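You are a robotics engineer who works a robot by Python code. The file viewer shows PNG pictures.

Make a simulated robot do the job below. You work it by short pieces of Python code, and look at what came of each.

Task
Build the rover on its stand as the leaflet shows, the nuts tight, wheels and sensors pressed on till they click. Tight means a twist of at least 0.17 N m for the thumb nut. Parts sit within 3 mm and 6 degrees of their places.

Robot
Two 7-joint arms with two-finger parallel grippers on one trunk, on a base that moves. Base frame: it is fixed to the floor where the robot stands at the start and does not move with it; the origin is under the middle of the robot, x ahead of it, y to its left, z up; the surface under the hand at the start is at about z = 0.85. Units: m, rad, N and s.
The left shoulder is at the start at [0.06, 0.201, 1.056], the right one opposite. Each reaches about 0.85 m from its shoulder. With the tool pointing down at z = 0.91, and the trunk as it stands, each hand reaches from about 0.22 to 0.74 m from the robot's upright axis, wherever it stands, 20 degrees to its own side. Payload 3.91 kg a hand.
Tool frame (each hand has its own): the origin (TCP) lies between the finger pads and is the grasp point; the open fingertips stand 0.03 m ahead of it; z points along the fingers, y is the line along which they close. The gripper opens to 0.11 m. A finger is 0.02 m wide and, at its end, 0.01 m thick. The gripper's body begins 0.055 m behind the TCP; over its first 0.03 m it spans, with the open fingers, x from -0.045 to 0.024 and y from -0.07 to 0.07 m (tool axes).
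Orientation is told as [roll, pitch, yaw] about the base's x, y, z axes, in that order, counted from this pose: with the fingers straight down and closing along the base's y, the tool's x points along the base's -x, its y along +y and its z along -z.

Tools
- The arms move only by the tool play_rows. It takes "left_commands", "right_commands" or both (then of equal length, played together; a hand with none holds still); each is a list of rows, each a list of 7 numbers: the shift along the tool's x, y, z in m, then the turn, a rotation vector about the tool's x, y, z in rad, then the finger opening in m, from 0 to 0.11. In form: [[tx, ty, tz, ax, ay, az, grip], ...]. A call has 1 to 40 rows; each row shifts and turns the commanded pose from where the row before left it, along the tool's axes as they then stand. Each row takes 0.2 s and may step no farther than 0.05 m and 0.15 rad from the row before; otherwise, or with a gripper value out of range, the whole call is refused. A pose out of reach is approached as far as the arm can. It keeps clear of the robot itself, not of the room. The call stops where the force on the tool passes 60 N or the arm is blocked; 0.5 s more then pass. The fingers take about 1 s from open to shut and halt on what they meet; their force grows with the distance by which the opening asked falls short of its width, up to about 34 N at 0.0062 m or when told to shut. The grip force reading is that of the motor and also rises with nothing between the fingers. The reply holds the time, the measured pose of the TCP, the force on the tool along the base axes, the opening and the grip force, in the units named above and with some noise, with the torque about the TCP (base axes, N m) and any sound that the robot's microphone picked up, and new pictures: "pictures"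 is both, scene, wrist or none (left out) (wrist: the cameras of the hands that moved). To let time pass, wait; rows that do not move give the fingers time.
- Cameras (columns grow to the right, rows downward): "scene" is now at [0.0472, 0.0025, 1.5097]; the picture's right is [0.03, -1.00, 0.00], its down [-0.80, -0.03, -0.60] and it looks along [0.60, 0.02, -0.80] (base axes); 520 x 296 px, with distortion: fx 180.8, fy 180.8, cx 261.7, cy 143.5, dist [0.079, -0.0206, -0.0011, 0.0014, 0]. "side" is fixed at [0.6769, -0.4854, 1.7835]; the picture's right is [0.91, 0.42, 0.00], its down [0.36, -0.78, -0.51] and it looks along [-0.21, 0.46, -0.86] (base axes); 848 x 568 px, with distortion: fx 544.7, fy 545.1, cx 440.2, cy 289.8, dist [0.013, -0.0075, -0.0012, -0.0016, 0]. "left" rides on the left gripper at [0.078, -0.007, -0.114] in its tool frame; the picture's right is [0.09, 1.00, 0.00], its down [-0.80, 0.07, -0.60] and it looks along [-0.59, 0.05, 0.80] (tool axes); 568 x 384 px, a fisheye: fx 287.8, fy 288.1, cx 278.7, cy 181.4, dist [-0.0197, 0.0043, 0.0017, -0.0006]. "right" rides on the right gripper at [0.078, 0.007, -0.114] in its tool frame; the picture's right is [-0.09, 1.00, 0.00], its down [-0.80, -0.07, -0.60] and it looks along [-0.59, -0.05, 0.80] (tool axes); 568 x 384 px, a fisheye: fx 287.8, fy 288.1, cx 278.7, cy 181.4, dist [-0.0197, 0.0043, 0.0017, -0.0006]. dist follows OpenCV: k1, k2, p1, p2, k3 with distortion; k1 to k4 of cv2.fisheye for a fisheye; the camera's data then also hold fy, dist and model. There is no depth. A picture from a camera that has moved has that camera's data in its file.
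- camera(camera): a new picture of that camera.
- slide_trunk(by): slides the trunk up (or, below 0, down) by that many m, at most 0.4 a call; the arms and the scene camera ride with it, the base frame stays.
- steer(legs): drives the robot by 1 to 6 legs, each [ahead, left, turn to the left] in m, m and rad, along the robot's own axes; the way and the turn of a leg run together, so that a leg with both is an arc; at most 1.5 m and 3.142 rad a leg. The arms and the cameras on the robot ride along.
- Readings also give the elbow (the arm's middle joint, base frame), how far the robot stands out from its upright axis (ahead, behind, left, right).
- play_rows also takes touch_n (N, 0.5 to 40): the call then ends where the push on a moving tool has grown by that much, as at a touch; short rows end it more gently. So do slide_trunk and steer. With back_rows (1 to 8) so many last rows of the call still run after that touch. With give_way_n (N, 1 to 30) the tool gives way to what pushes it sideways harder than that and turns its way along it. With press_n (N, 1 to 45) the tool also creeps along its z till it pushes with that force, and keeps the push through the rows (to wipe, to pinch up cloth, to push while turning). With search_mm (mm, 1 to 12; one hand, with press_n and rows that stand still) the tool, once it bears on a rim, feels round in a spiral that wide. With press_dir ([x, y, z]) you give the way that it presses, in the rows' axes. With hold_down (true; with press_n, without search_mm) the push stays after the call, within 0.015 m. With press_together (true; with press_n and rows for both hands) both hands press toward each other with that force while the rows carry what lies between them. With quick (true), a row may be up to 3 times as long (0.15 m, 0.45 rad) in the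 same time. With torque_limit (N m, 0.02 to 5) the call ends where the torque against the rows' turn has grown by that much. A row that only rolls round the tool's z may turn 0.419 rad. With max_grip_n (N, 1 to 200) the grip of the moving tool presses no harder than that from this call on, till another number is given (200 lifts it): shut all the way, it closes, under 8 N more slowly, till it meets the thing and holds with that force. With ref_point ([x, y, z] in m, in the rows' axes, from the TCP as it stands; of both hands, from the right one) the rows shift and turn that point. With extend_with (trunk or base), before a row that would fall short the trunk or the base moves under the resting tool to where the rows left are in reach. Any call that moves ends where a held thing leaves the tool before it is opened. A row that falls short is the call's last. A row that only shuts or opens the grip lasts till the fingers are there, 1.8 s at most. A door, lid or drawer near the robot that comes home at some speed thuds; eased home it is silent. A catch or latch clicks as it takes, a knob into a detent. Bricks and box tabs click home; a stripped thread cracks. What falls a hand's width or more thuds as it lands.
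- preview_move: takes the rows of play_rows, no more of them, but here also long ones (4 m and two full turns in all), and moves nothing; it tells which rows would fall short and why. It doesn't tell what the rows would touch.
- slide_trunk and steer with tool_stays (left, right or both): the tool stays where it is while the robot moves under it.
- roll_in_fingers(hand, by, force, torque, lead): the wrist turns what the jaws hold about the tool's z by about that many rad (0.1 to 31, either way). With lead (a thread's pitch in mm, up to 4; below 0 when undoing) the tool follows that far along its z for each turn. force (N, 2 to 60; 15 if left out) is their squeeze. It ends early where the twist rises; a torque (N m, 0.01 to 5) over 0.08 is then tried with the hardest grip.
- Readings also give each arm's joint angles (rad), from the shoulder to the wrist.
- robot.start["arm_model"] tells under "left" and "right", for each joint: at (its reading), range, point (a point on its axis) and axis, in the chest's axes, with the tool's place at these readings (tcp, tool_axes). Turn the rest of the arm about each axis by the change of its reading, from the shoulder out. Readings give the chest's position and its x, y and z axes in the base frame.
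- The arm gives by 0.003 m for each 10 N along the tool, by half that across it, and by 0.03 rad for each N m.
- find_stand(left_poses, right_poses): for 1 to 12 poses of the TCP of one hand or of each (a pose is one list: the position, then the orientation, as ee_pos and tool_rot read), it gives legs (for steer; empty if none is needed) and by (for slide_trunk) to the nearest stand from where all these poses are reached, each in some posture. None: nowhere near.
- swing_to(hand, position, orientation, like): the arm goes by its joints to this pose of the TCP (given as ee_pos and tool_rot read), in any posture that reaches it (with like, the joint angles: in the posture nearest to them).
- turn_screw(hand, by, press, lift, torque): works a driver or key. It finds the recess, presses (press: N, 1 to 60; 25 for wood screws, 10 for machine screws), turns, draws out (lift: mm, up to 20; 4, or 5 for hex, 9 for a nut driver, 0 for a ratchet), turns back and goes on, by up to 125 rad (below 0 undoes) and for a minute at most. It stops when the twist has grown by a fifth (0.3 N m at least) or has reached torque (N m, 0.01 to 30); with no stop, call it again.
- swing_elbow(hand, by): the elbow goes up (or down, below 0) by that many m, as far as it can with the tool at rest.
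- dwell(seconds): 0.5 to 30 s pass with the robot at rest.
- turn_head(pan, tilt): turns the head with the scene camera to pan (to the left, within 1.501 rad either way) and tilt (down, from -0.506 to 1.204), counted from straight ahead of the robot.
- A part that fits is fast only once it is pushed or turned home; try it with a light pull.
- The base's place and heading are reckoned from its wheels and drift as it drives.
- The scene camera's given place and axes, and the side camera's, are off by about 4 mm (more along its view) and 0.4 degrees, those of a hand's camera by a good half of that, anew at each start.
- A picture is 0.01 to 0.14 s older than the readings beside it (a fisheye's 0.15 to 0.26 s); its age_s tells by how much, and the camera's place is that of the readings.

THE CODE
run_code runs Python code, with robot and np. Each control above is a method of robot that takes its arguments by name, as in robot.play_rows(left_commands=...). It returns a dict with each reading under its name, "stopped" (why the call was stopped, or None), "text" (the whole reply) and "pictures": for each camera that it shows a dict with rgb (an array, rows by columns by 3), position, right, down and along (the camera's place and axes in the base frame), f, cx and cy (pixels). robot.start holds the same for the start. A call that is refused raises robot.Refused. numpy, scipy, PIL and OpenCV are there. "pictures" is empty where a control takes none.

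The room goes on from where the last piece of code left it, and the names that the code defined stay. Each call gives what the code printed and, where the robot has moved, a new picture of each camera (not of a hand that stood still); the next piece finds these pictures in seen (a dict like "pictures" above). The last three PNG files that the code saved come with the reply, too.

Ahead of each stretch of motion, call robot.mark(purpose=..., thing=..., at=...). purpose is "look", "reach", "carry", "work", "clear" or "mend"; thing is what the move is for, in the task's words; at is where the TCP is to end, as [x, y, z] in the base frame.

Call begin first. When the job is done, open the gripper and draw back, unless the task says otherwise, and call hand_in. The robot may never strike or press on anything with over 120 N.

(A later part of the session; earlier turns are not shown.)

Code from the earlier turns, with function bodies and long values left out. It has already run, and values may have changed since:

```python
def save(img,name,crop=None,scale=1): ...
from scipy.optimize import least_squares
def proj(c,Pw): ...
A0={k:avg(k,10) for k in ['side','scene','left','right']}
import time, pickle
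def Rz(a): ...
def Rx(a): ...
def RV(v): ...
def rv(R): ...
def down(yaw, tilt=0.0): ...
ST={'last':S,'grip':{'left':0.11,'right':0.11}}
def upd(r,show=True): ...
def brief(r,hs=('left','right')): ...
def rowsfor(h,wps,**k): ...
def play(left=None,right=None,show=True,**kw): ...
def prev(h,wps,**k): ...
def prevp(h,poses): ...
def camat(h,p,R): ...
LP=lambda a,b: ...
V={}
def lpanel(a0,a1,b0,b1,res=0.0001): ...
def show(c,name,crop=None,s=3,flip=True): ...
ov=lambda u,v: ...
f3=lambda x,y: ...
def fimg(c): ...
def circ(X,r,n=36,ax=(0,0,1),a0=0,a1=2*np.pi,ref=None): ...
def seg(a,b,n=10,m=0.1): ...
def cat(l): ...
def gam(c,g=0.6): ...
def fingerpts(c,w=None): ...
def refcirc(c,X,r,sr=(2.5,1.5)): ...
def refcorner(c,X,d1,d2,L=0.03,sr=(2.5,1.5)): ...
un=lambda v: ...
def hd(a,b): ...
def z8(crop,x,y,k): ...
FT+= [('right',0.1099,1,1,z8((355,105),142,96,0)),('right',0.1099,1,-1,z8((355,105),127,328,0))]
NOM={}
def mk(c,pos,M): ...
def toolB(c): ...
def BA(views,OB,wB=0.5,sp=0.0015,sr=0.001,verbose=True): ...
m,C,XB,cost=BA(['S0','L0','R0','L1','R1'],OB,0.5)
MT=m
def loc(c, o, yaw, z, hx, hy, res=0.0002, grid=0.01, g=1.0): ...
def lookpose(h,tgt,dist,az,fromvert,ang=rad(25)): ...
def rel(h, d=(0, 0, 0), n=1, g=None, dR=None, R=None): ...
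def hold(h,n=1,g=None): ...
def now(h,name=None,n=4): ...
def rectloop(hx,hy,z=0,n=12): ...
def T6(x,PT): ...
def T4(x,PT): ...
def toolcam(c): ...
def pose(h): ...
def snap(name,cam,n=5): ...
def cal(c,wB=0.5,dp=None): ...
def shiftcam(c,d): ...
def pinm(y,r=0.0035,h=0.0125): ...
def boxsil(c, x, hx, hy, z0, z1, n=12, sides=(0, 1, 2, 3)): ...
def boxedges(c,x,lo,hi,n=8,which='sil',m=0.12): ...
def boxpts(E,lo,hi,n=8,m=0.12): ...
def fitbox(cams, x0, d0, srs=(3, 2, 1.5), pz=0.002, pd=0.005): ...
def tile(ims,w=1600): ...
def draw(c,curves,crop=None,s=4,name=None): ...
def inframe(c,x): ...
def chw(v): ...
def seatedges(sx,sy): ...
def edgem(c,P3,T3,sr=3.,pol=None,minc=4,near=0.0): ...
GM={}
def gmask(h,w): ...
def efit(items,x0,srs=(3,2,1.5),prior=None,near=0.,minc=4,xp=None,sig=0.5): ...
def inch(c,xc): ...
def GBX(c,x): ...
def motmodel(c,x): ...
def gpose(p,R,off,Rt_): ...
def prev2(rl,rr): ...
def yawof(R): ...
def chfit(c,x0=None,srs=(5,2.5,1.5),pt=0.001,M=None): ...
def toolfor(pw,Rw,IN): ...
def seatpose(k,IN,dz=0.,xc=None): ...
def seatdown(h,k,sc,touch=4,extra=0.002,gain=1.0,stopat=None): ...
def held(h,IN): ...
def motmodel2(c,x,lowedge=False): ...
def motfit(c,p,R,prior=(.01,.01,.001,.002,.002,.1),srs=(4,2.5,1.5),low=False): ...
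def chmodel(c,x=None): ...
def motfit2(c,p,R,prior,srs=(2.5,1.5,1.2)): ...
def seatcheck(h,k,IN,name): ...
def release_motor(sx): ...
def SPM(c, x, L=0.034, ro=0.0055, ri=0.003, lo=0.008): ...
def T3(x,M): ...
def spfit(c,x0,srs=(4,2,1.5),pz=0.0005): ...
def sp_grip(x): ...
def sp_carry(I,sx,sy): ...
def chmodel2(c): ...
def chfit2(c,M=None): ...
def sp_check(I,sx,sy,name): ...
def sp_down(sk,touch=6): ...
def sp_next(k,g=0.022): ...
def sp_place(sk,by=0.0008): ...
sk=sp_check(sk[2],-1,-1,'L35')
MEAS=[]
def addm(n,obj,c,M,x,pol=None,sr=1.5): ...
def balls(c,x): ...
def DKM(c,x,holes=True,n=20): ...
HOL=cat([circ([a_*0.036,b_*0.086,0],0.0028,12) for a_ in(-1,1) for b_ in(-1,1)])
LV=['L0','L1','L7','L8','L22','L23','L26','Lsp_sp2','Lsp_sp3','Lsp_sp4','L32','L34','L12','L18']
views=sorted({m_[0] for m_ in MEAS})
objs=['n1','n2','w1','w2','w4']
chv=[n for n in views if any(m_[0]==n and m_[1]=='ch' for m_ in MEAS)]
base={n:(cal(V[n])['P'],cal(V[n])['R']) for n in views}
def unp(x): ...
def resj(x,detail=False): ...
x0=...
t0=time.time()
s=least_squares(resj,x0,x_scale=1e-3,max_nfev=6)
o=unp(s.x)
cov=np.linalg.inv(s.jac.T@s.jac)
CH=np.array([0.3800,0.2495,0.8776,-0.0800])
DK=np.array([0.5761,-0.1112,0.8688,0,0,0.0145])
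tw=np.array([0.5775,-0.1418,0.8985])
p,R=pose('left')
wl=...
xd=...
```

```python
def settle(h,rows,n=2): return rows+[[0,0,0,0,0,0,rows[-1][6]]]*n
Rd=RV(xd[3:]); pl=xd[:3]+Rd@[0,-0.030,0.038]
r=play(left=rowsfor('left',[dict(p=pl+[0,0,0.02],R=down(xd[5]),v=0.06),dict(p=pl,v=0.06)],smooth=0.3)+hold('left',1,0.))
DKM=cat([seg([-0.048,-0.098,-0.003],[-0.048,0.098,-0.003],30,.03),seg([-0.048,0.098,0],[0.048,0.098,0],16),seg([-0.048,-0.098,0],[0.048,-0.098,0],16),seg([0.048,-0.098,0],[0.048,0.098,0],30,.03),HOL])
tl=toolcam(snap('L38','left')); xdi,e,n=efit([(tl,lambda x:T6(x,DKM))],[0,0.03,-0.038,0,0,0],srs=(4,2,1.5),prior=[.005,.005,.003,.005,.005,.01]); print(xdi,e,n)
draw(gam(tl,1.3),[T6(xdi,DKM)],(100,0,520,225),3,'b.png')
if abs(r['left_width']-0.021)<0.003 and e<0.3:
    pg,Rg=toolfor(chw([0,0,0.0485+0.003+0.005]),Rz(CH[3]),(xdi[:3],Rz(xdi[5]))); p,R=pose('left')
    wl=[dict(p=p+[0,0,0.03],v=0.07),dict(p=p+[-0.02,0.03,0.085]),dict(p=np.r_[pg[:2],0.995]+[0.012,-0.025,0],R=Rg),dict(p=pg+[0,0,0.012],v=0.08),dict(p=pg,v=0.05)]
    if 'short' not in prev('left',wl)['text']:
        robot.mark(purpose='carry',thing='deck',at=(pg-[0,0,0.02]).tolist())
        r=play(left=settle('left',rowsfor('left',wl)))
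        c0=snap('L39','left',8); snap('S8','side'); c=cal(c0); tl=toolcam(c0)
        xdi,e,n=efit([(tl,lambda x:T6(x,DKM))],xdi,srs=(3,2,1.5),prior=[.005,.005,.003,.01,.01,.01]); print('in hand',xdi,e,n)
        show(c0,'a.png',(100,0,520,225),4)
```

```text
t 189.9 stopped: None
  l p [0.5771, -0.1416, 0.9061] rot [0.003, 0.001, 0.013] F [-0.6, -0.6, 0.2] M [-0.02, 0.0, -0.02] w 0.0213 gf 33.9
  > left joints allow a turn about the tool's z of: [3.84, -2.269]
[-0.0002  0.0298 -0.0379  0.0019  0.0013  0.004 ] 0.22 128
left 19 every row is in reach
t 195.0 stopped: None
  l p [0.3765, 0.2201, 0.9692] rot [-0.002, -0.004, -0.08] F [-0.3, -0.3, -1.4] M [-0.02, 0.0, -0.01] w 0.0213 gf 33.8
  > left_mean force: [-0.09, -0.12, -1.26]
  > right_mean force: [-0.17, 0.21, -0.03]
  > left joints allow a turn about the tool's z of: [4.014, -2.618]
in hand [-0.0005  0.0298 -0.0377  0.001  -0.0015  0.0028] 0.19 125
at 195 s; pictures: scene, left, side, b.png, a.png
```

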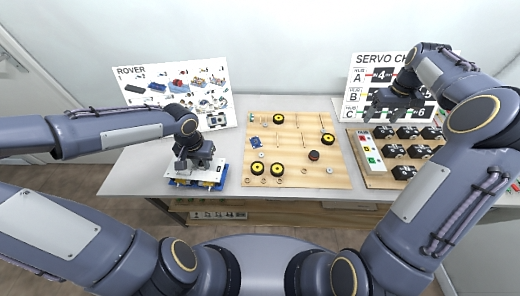

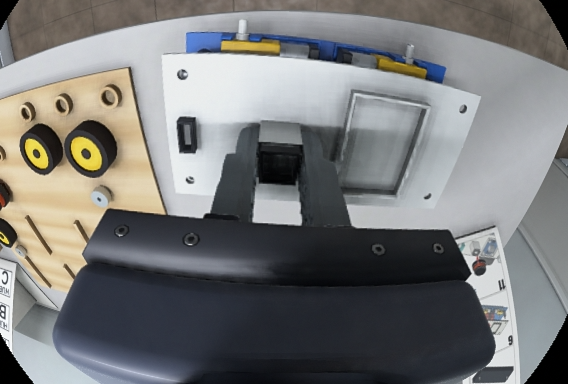

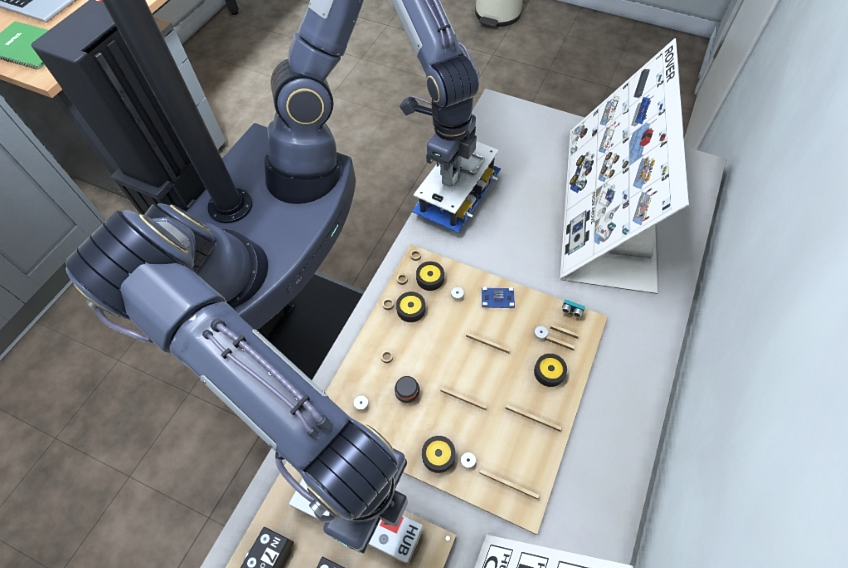

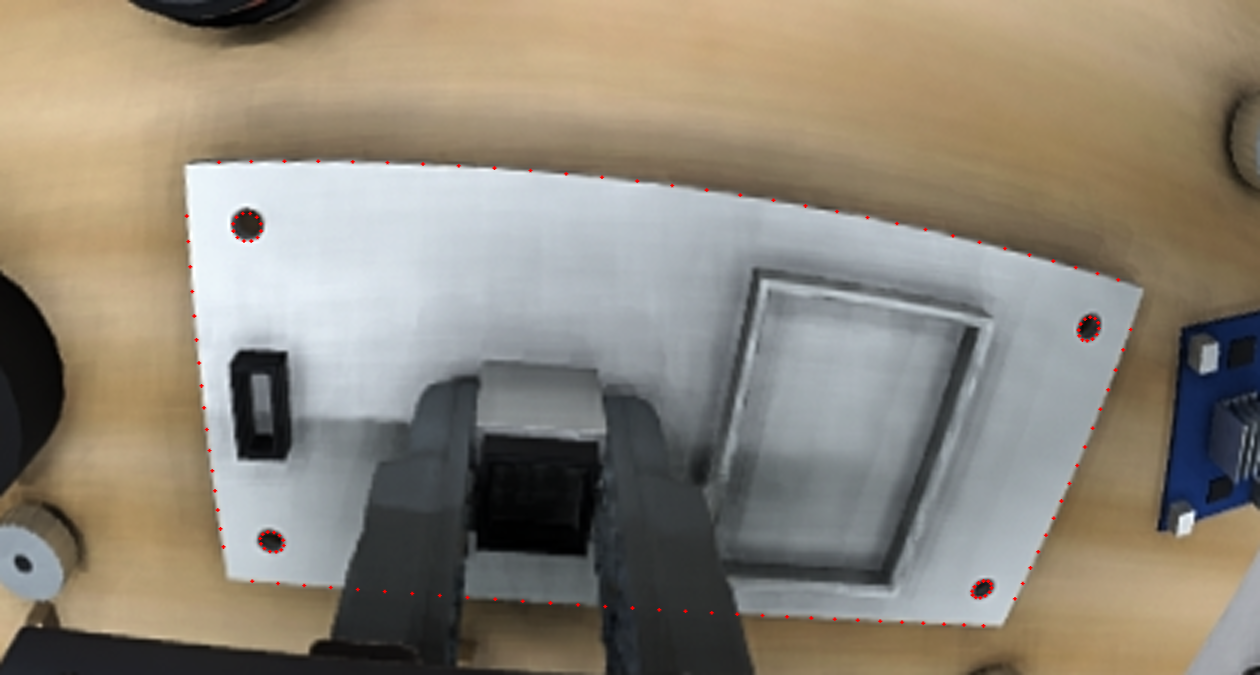

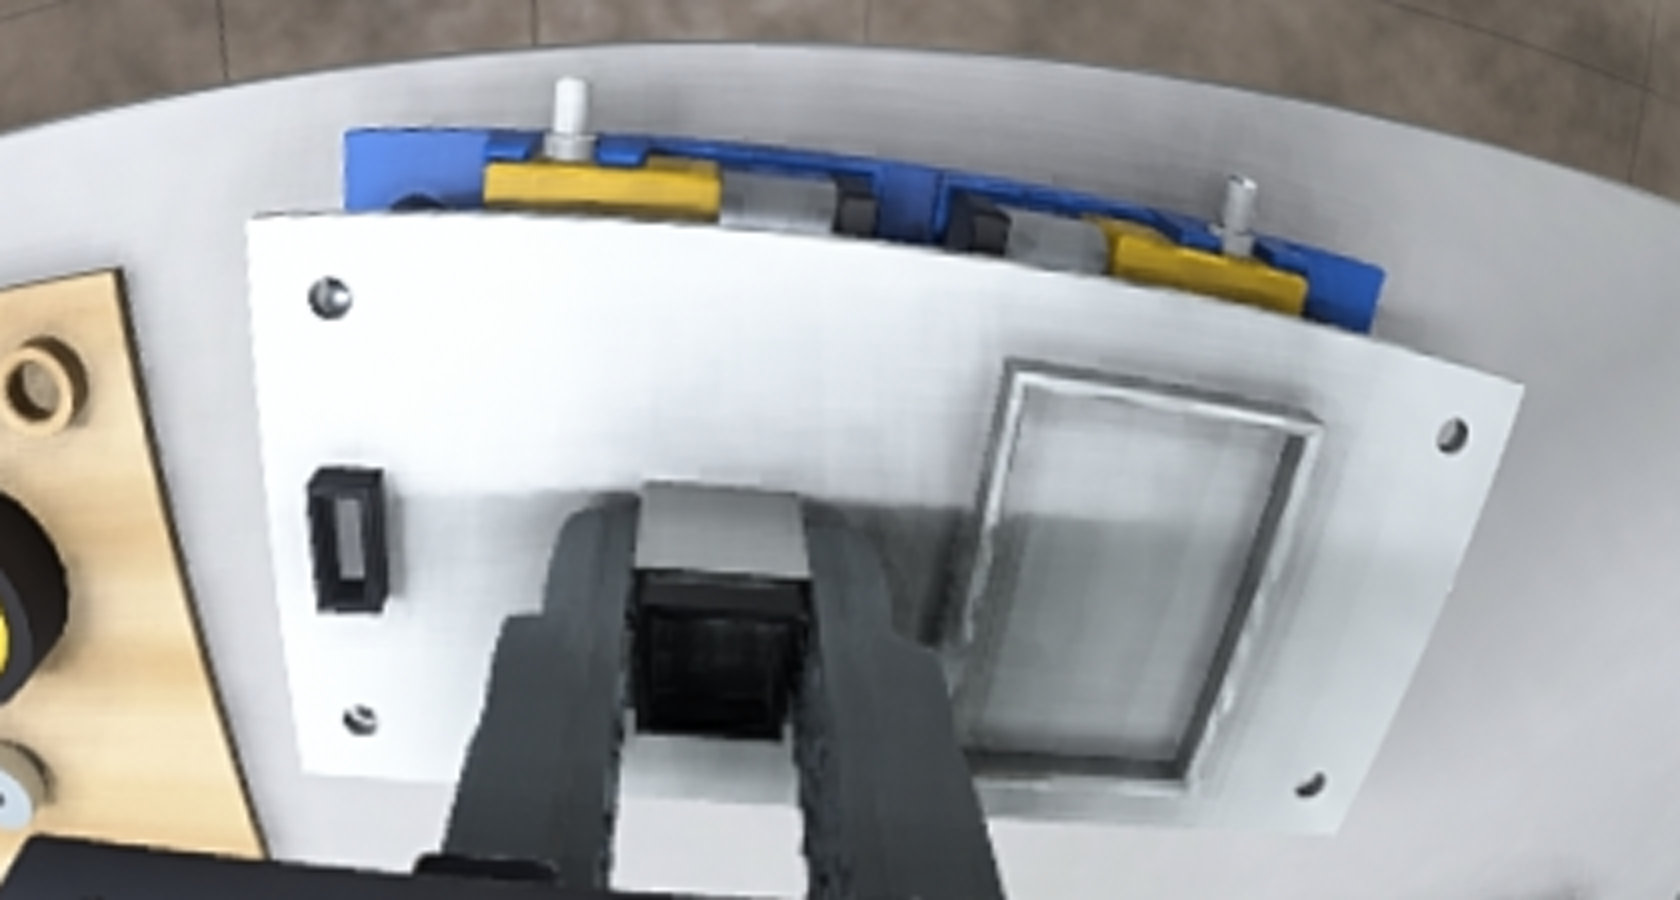

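```python
CHN=cat([seg([-0.055,-0.1,-0.003],[-0.055,0.1,-0.003],50,0.02),seg([-0.055,0.1,0],[-0.04,0.1,0],12),seg([-0.055,-0.1,0],[-0.04,-0.1,0],12)])
def deckcheck(c0):
    c=cal(c0); tl=toolcam(c0)
    xi,e,n=efit([(tl,lambda x:T6(x,DKM))],xdi,srs=(2,1.5),prior=[.005,.005,.003,.003,.003,.01]); print('in hand',xi,e,n)
    xc,e,n,M=chfit2(c,CHN); print('chassis',xc,e,n)
    Pu,Ru=inch(c,xc); pd=Pu+Ru@xi[:3]; Rd=Ru@RV(xi[3:]); print('deck in chassis frame',pd,rv(Rd))
    Ms=balls(c,xc)
    draw(gam(c,1.2),[M,T6(xc,Ms)],(140,0,500,210),4,'a.png')
    im=[draw(gam(c,0.8),[T6(xc,Ms)],(u-12,v-12,u+12,v+12),16) for u,v in np.round(proj(tl,T6(xi,(np.array([[a_*0.036,b_*0.086,0] for a_ in(-1,1) for b_ in(-1,1)]),np.zeros((4,3))))[0])).astype(int)]
    save(np.hstack(im),'b.png')
    return pd,rv(Rd),xc,Pu
dk=deckcheck(V['L39'])
```

```text
in hand [-0.0005  0.0298 -0.0377  0.001  -0.0016  0.0028] 0.18 125
chassis [ 0.3812  0.249   0.8767  0.     -0.     -0.0807] 0.1 69
deck in chassis frame [-0.0029  0.0003  0.0544] [-0.0015 -0.0046  0.0029]
at 195 s; pictures: a.png, b.png
```

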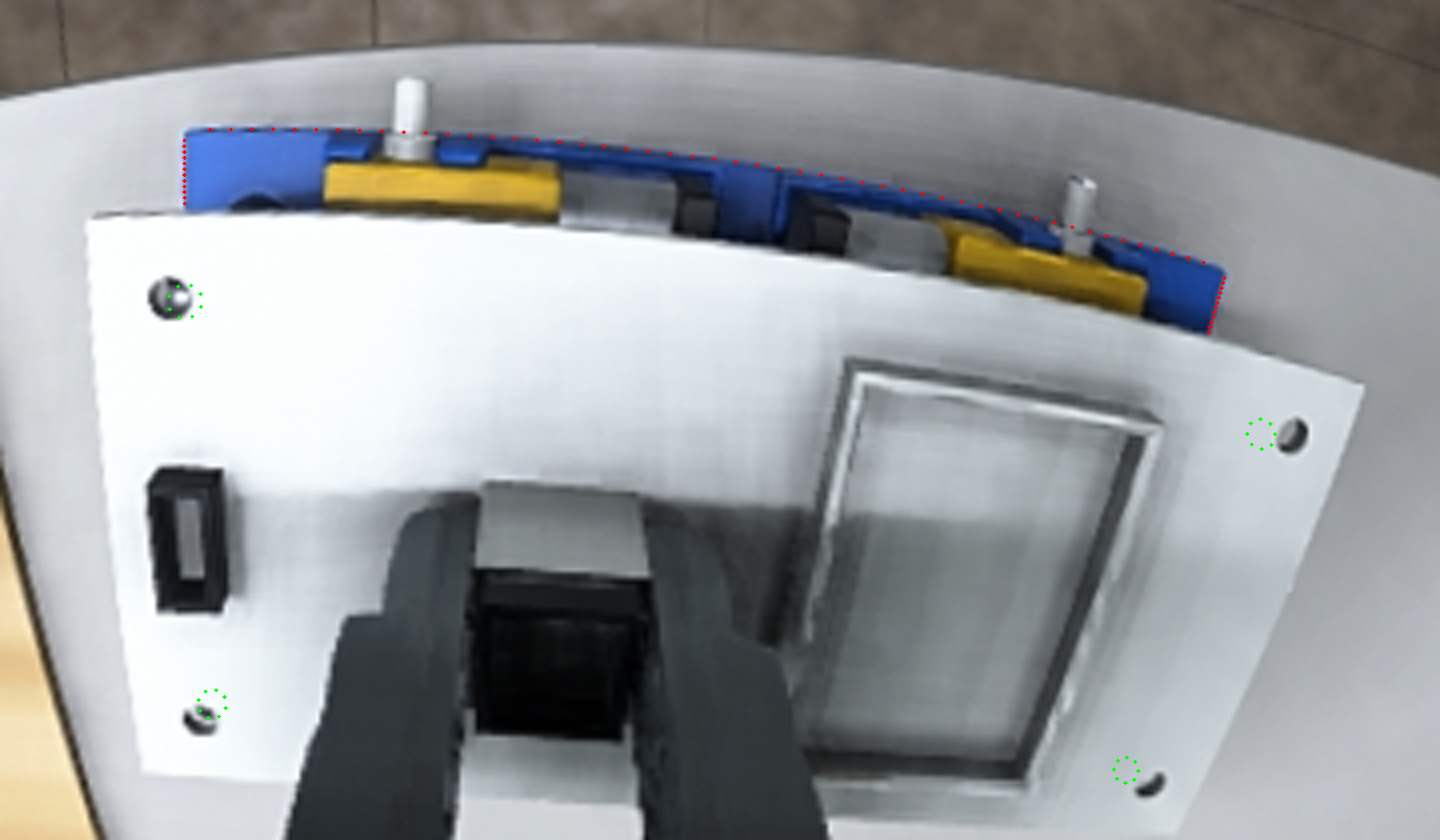

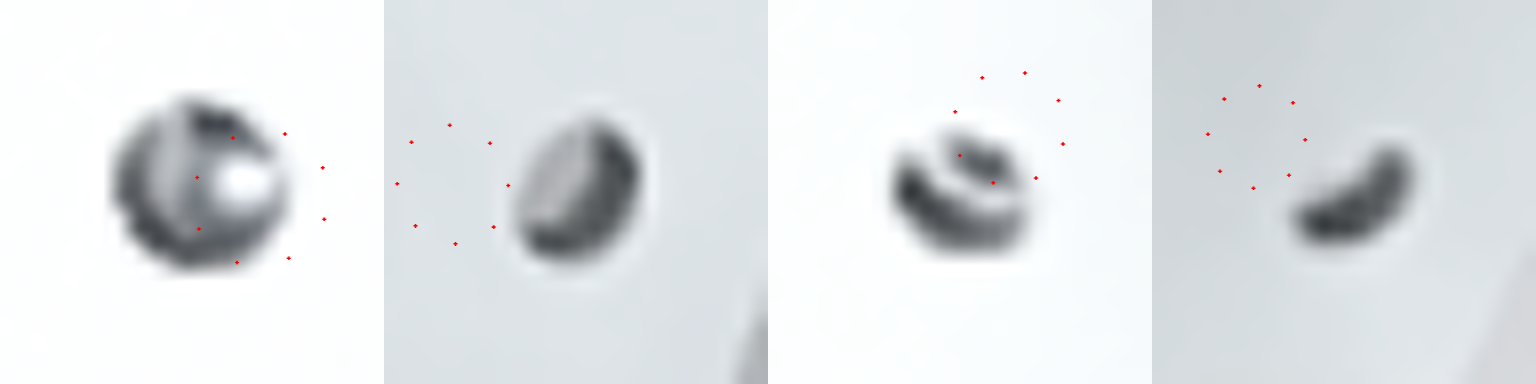

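```python
pd,rd,xc,Pu=dk; Rw=RV(xc[3:]); dr=-rd*np.array([0.8,0.8,1]); d=-pd-np.cross(dr,pd-Pu); d[2]=0
rows=rel('left',Rw@(d*[0.93,1,1]),2,dR=Rw@dr)+hold('left',1)+rel('left',(0,0,-0.0195),7)
r=play(left=rows,touch_n=6)
upd(robot.dwell(seconds=0.5),False)
dk=deckcheck(snap('L40','left'))
```

```text
t 197.7 stopped: stopped in row 10 (left hand): the force on the tool changed by as much as was asked; the commanded pose now lies on the row's line, as far along as the tool got
  l p [0.3789, 0.219, 0.9532] rot [0.003, 0.004, -0.082] F [0.6, 0.4, -0.9] M [0.01, -0.01, -0.02] w 0.0213 gf 33.9
  > left joints allow a turn about the tool's z of: [4.014, -2.618]
  > stopped in row 10 (left hand): the force on the tool changed by as much as was asked; the commanded pose now lies on the row's line, as far along as the tool got
in hand [-0.0004  0.0298 -0.0377  0.0008 -0.0006  0.0026] 0.27 119
chassis [ 0.381   0.2505  0.8773 -0.     -0.     -0.0796] 0.1 69
deck in chassis frame [ 0.0002 -0.0008  0.0383] [0.0008 0.0028 0.0002]
at 198 s; pictures: scene, left, side, a.png, b.png
```

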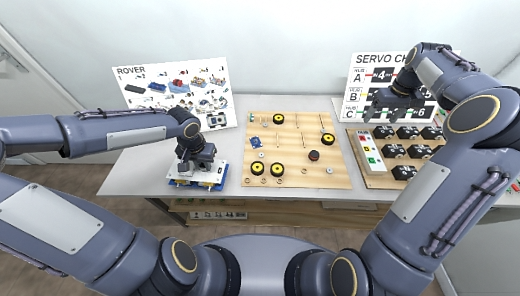

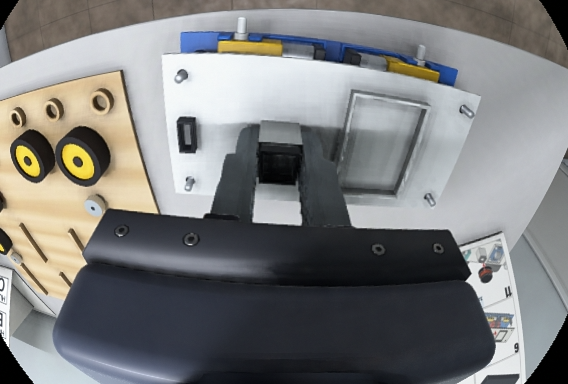

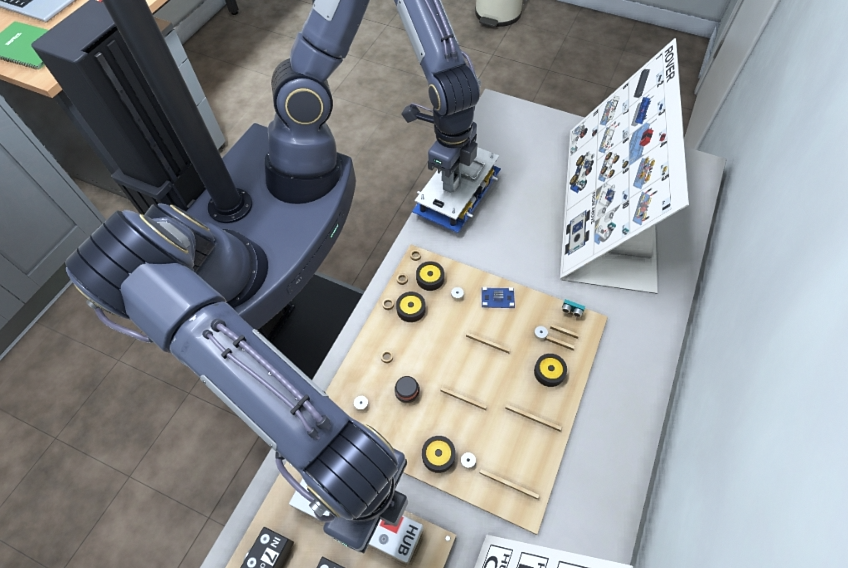

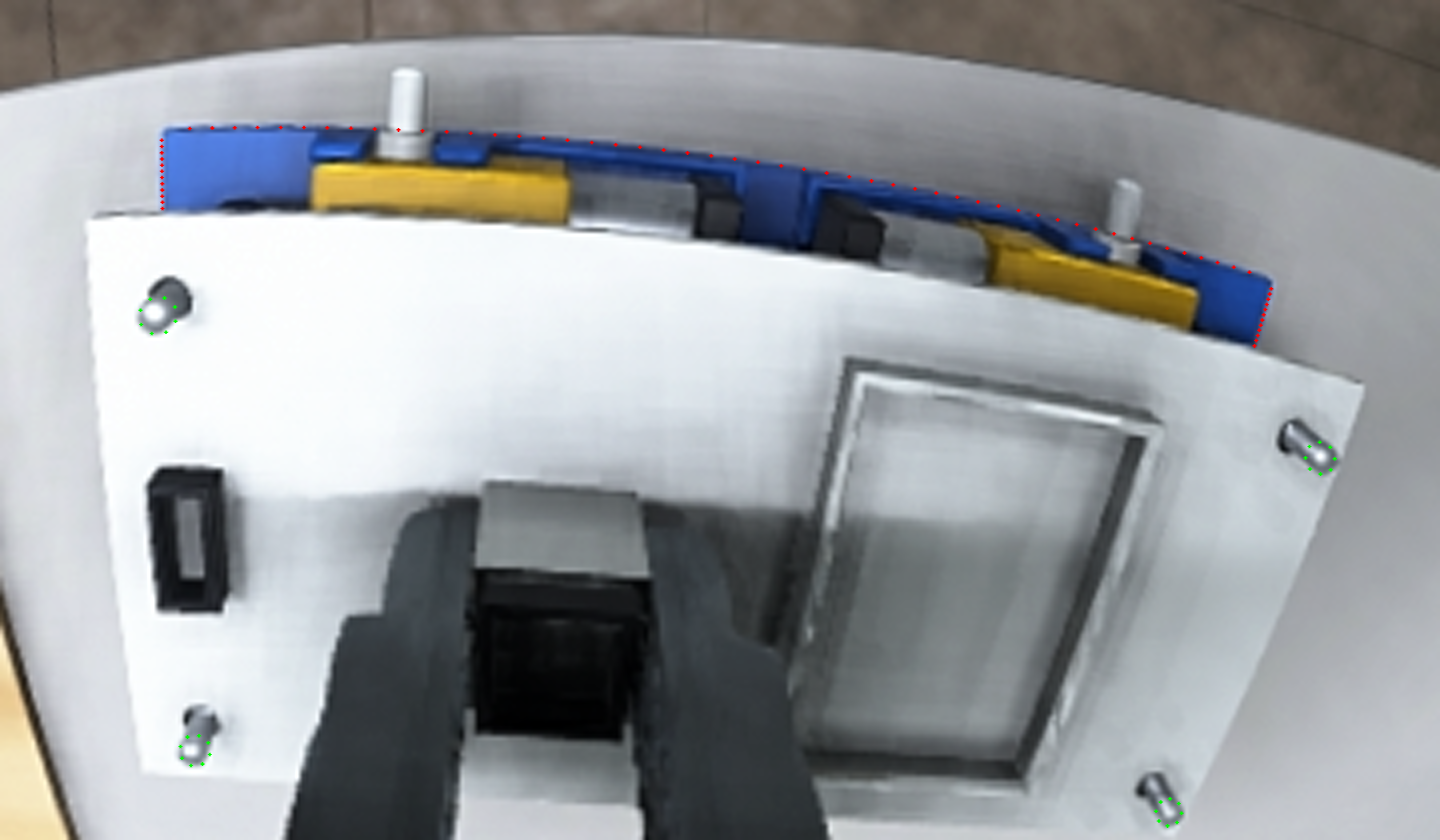

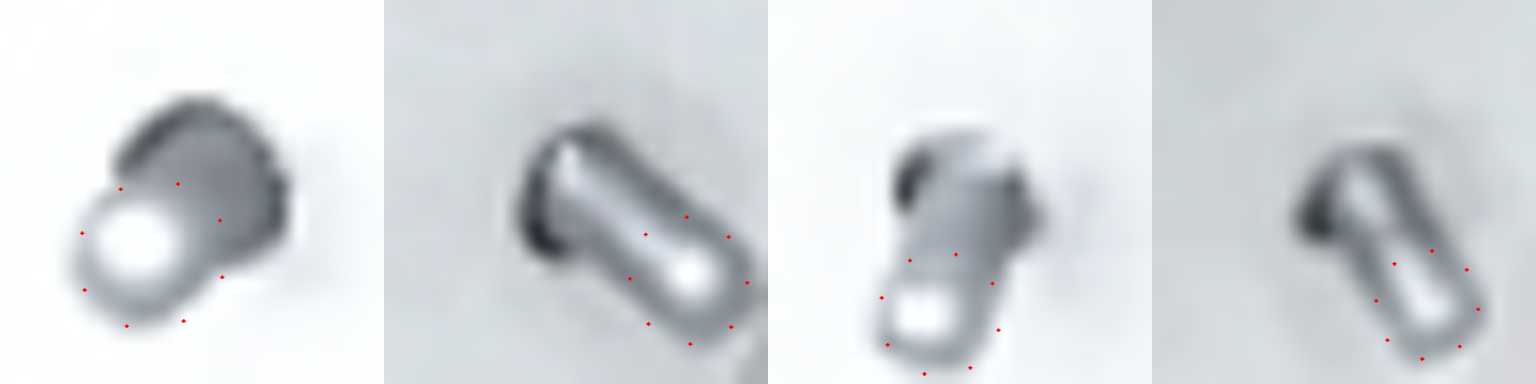

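```python
import inspect
print(ST.keys())
print(list(V.keys()))
print(pose('left'),pose('right'))
```

```text
dict_keys(['last', 'grip'])
['leaf', 'L1', 'R1', 'S0', 'H0', 'L0', 'R0', 'L2', 'R2', 'S2', 'R3', 'R4', 'R5', 'L3', 'S3', 'R6', 'L4', 'S4', 'R7', 'L5', 'S5', 'R8', 'R9', 'L6', 'R10', 'L7', 'R11', 'L8', 'R12', 'L9', 'L10', 'L11', 'R13', 'L12', 'R14', 'S6', 'L13', 'R15', 'L14', 'L15', 'L16', 'L17', 'R16', 'L18', 'L19', 'L20', 'L21', 'L22', 'L23', 'L24', 'L25', 'L26', 'tmp', 'L27', 'L28', 'L29', 'Lsp_sp2', 'L30', 'L31', 'S7', 'Lsp_sp3', 'L32', 'L33', 'Lsp_sp4', 'L34', 'L35', 'L36', 'L37', 'L38', 'L39', 'S8', 'L40']
(array([0.3792, 0.2199, 0.9532]), array([[-0.9966,  0.0819, -0.0033],
       [ 0.0819,  0.9966,  0.0002],
       [ 0.0033, -0.0001, -1.    ]])) (array([ 0.5508, -0.4099,  1.0412]), array([[-1.    ,  0.0008,  0.0029],
       [ 0.0008,  1.    ,  0.0008],
       [-0.0029,  0.0008, -1.    ]]))
at 198 s; pictures: none, as the robot has not moved
```

```python
snap('L41','left'); snap('S9','side'); snap('H9','scene')
show(V['L41'],'a.png',s=2)
show(V['S9'],'b.png',s=2)
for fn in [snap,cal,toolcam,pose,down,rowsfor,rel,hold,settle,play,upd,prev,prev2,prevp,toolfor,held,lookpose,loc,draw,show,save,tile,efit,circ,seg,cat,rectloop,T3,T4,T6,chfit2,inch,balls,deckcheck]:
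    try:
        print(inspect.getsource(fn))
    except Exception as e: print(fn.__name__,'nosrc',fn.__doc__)
```

```text
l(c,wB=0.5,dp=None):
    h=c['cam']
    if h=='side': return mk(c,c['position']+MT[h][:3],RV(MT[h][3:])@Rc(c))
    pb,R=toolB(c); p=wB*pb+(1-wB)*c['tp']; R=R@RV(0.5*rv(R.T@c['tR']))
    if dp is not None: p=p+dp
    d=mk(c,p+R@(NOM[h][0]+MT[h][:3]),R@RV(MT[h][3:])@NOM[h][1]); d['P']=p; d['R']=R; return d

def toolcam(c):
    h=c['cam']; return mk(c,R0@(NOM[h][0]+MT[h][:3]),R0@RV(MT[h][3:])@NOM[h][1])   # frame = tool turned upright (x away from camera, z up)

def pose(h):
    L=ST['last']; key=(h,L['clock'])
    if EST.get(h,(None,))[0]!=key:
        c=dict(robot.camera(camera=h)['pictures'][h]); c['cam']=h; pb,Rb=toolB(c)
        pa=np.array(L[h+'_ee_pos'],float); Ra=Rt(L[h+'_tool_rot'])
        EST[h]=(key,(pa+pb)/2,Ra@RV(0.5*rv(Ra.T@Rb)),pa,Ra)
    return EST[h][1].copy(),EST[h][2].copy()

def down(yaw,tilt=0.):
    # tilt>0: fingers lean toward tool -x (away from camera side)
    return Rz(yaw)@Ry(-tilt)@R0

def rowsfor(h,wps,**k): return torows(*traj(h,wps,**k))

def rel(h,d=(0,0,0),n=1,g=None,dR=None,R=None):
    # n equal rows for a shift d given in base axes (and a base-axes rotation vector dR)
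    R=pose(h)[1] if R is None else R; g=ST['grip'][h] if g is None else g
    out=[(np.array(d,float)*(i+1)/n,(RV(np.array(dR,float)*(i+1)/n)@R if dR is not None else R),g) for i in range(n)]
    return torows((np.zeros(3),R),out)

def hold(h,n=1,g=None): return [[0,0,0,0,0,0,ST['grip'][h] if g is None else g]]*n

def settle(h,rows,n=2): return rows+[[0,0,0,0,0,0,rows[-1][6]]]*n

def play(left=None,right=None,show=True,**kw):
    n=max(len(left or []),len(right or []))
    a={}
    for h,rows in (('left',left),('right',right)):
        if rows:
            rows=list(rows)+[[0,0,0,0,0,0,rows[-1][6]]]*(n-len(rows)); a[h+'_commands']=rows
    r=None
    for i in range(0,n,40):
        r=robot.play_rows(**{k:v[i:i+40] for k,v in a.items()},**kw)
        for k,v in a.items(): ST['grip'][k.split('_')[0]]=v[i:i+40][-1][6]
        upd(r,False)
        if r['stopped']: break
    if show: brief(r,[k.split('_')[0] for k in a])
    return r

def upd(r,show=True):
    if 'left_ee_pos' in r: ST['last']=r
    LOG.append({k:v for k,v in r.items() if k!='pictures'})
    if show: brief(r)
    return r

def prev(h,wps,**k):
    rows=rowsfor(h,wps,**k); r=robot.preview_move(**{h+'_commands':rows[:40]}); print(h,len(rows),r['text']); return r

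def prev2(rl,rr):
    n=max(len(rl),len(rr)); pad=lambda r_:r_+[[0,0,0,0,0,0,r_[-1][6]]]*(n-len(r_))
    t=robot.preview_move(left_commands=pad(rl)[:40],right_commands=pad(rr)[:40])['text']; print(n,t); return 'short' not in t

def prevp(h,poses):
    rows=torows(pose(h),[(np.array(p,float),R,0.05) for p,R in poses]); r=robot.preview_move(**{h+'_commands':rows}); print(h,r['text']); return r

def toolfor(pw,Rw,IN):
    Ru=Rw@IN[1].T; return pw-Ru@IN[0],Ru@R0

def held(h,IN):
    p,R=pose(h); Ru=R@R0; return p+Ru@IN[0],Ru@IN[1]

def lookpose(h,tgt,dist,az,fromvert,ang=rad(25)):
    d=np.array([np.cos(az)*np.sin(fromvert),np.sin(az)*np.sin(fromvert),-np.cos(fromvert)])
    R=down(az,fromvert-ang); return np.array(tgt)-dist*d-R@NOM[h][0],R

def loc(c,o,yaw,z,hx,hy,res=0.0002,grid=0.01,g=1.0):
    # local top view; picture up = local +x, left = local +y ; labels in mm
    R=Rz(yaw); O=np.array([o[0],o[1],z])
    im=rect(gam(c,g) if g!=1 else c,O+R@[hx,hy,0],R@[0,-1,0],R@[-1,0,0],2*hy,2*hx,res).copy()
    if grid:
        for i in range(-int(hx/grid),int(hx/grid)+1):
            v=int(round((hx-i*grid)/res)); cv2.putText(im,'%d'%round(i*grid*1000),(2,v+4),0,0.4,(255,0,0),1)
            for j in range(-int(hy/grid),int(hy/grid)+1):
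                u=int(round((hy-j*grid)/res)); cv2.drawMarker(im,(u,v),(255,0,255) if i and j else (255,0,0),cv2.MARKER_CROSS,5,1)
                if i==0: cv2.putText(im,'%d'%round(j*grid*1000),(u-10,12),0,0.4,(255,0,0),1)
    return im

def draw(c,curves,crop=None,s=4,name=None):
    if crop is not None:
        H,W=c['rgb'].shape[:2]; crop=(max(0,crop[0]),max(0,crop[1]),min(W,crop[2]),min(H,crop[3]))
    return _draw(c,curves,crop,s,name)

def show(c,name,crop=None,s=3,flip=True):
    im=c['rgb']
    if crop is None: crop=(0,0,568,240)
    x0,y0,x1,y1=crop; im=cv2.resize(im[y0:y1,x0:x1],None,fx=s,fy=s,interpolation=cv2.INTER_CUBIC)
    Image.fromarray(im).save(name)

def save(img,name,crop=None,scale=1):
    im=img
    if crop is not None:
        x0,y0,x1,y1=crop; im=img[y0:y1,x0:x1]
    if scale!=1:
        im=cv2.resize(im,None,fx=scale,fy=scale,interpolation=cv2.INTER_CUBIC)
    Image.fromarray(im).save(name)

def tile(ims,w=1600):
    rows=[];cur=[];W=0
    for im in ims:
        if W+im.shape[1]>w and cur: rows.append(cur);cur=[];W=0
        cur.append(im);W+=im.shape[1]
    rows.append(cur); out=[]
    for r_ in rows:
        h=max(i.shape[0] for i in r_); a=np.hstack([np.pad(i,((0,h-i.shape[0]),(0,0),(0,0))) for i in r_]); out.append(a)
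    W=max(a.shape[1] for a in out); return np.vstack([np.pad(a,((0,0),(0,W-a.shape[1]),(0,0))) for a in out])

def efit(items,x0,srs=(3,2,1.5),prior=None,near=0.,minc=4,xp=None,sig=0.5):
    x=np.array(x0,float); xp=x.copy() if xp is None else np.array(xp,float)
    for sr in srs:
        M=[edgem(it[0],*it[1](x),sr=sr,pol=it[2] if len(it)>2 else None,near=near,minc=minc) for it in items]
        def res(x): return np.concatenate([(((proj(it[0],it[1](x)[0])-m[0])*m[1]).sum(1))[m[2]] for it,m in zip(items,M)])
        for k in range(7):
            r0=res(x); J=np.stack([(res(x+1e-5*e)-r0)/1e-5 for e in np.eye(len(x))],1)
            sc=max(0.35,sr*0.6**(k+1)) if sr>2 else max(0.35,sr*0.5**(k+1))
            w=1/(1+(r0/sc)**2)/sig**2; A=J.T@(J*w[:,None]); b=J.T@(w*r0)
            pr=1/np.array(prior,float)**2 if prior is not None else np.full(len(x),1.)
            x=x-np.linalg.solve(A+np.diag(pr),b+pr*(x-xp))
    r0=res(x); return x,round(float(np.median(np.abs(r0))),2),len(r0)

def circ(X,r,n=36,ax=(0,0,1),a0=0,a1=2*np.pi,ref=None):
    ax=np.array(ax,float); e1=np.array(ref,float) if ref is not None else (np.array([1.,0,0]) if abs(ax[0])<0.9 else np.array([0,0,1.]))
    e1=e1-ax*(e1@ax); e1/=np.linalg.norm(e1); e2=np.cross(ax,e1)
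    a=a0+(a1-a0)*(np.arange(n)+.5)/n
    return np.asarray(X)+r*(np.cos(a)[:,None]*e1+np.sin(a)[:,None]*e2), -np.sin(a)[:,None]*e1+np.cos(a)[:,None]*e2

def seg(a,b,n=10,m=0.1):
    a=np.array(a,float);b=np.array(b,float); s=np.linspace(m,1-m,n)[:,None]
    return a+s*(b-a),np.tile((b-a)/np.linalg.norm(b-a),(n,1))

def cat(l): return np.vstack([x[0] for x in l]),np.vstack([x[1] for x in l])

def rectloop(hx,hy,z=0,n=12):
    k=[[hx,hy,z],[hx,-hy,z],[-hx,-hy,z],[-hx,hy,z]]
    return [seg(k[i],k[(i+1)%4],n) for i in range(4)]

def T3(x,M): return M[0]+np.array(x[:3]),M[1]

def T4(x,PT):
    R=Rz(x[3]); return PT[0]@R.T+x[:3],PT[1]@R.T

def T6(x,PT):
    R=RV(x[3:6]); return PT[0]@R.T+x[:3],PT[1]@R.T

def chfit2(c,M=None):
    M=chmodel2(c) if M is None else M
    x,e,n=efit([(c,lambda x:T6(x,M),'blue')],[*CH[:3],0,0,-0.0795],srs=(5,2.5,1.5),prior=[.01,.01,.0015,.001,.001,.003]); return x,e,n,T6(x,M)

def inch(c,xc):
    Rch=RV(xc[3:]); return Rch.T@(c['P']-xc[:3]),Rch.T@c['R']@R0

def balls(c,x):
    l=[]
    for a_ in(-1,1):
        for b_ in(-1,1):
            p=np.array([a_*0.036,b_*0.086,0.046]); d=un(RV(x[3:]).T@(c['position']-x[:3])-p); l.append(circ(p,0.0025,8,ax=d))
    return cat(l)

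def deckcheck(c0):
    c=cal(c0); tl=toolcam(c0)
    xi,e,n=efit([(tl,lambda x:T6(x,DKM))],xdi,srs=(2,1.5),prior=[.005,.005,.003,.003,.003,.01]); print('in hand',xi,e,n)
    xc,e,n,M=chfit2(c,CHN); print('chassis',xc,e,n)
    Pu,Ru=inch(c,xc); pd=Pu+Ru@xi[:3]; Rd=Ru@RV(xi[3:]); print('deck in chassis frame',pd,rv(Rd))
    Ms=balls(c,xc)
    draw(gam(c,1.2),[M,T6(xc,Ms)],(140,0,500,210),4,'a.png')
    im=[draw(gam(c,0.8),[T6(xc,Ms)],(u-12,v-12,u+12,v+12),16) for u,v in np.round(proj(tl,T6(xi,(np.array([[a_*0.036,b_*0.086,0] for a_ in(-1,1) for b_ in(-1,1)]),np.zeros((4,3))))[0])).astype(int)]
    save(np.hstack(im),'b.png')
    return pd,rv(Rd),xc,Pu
at 198 s; pictures: a.png, b.png
```

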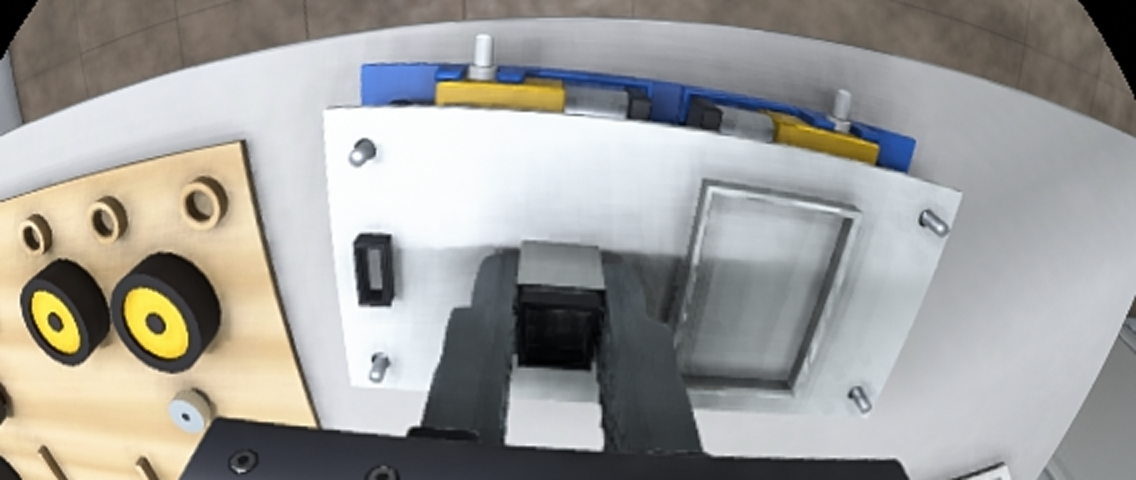

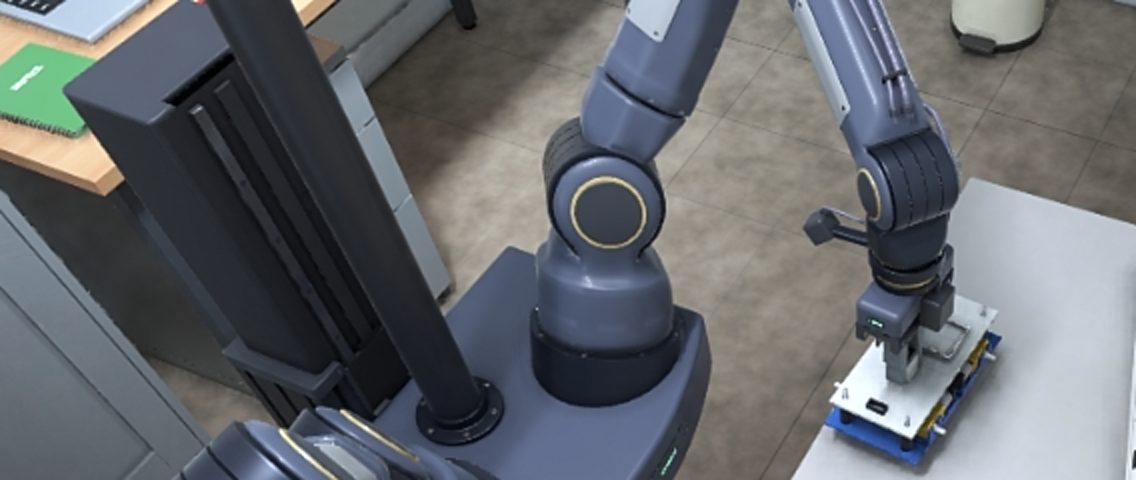

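```python
lf=V['leaf']; print(lf['rgb'].shape, lf.get('cam'))
save(lf['rgb'],'a.png',scale=2.5)
save(V['S9']['rgb'],'b.png',crop=(200,80,800,568),scale=2.5)
import os; print([f for f in os.listdir('.') if f.endswith('.png')])
print(XB); print(xdi)
```

```text
(384, 568, 3) left
['a.png', 'c.png', 'b.png']
{'w1': array([0.4178, 0.0301, 0.8756]), 'w2': array([ 0.4149, -0.0489,  0.8758]), 'w3': array([ 0.579 , -0.2795,  0.8765]), 'n1': array([0.4825, 0.0184, 0.8685]), 'n2': array([0.6576, 0.0061, 0.8694]), 'n3': array([ 0.6274, -0.2684,  0.8692]), 'n4': array([ 0.4196, -0.256 ,  0.869 ]), 'd1': array([ 0.6115, -0.0268,  0.8683]), 'd2': array([ 0.6137, -0.199 ,  0.8689]), 'd3': array([ 0.5418, -0.2   ,  0.8688]), 'd4': array([ 0.5392, -0.0279,  0.8686]), 'c2': array([ 0.702 , -0.2861,  0.8696]), 'p1': array([0.3864, 0.3218, 0.8858]), 'p2': array([0.3753, 0.1778, 0.8861]), 's1': array([0.4226, 0.3316, 0.872 ]), 's2': array([0.409 , 0.1621, 0.8726]), 's3': array([0.3385, 0.1677, 0.8725]), 's4': array([0.3524, 0.3383, 0.8715]), 'b1': array([0.7623, 0.0941, 0.8573]), 'b3': array([ 0.35  , -0.3311,  0.8548]), 'b4': array([0.344 , 0.09  , 0.8536]), 'sp1': array([0.3673, 0.067 , 0.8893]), 'sp2': array([0.3681, 0.0046, 0.8891]), 'sp3': array([ 0.3693, -0.0581,  0.8902]), 'sp4': array([ 0.418 , -0.1574,  0.8903]), 'dc1': array([ 0.6234, -0.0149,  0.8682]), 'dc2': array([ 0.6259, -0.2109,  0.8691]), 'dc3': array([ 0.5298, -0.2122,  0.8688]), 'dc4': array([ 0.5272, -0.0153,  0.8682]), 'tower': array([ 0.5777, -0.1434,  0.8983]), 'lidar': array([ 0.4822, -0.2027,  0.886 ]), 'w4': array([ 0.6991, -0.0607,  0.8759]), 'cc3': array([ 0.6474, -0.3145,  0.8681]), 'cc4': array([ 0.6441, -0.1152,  0.8697])}
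[-0.0005  0.0298 -0.0377  0.001  -0.0015  0.0028]
at 198 s; pictures: a.png, b.png
```

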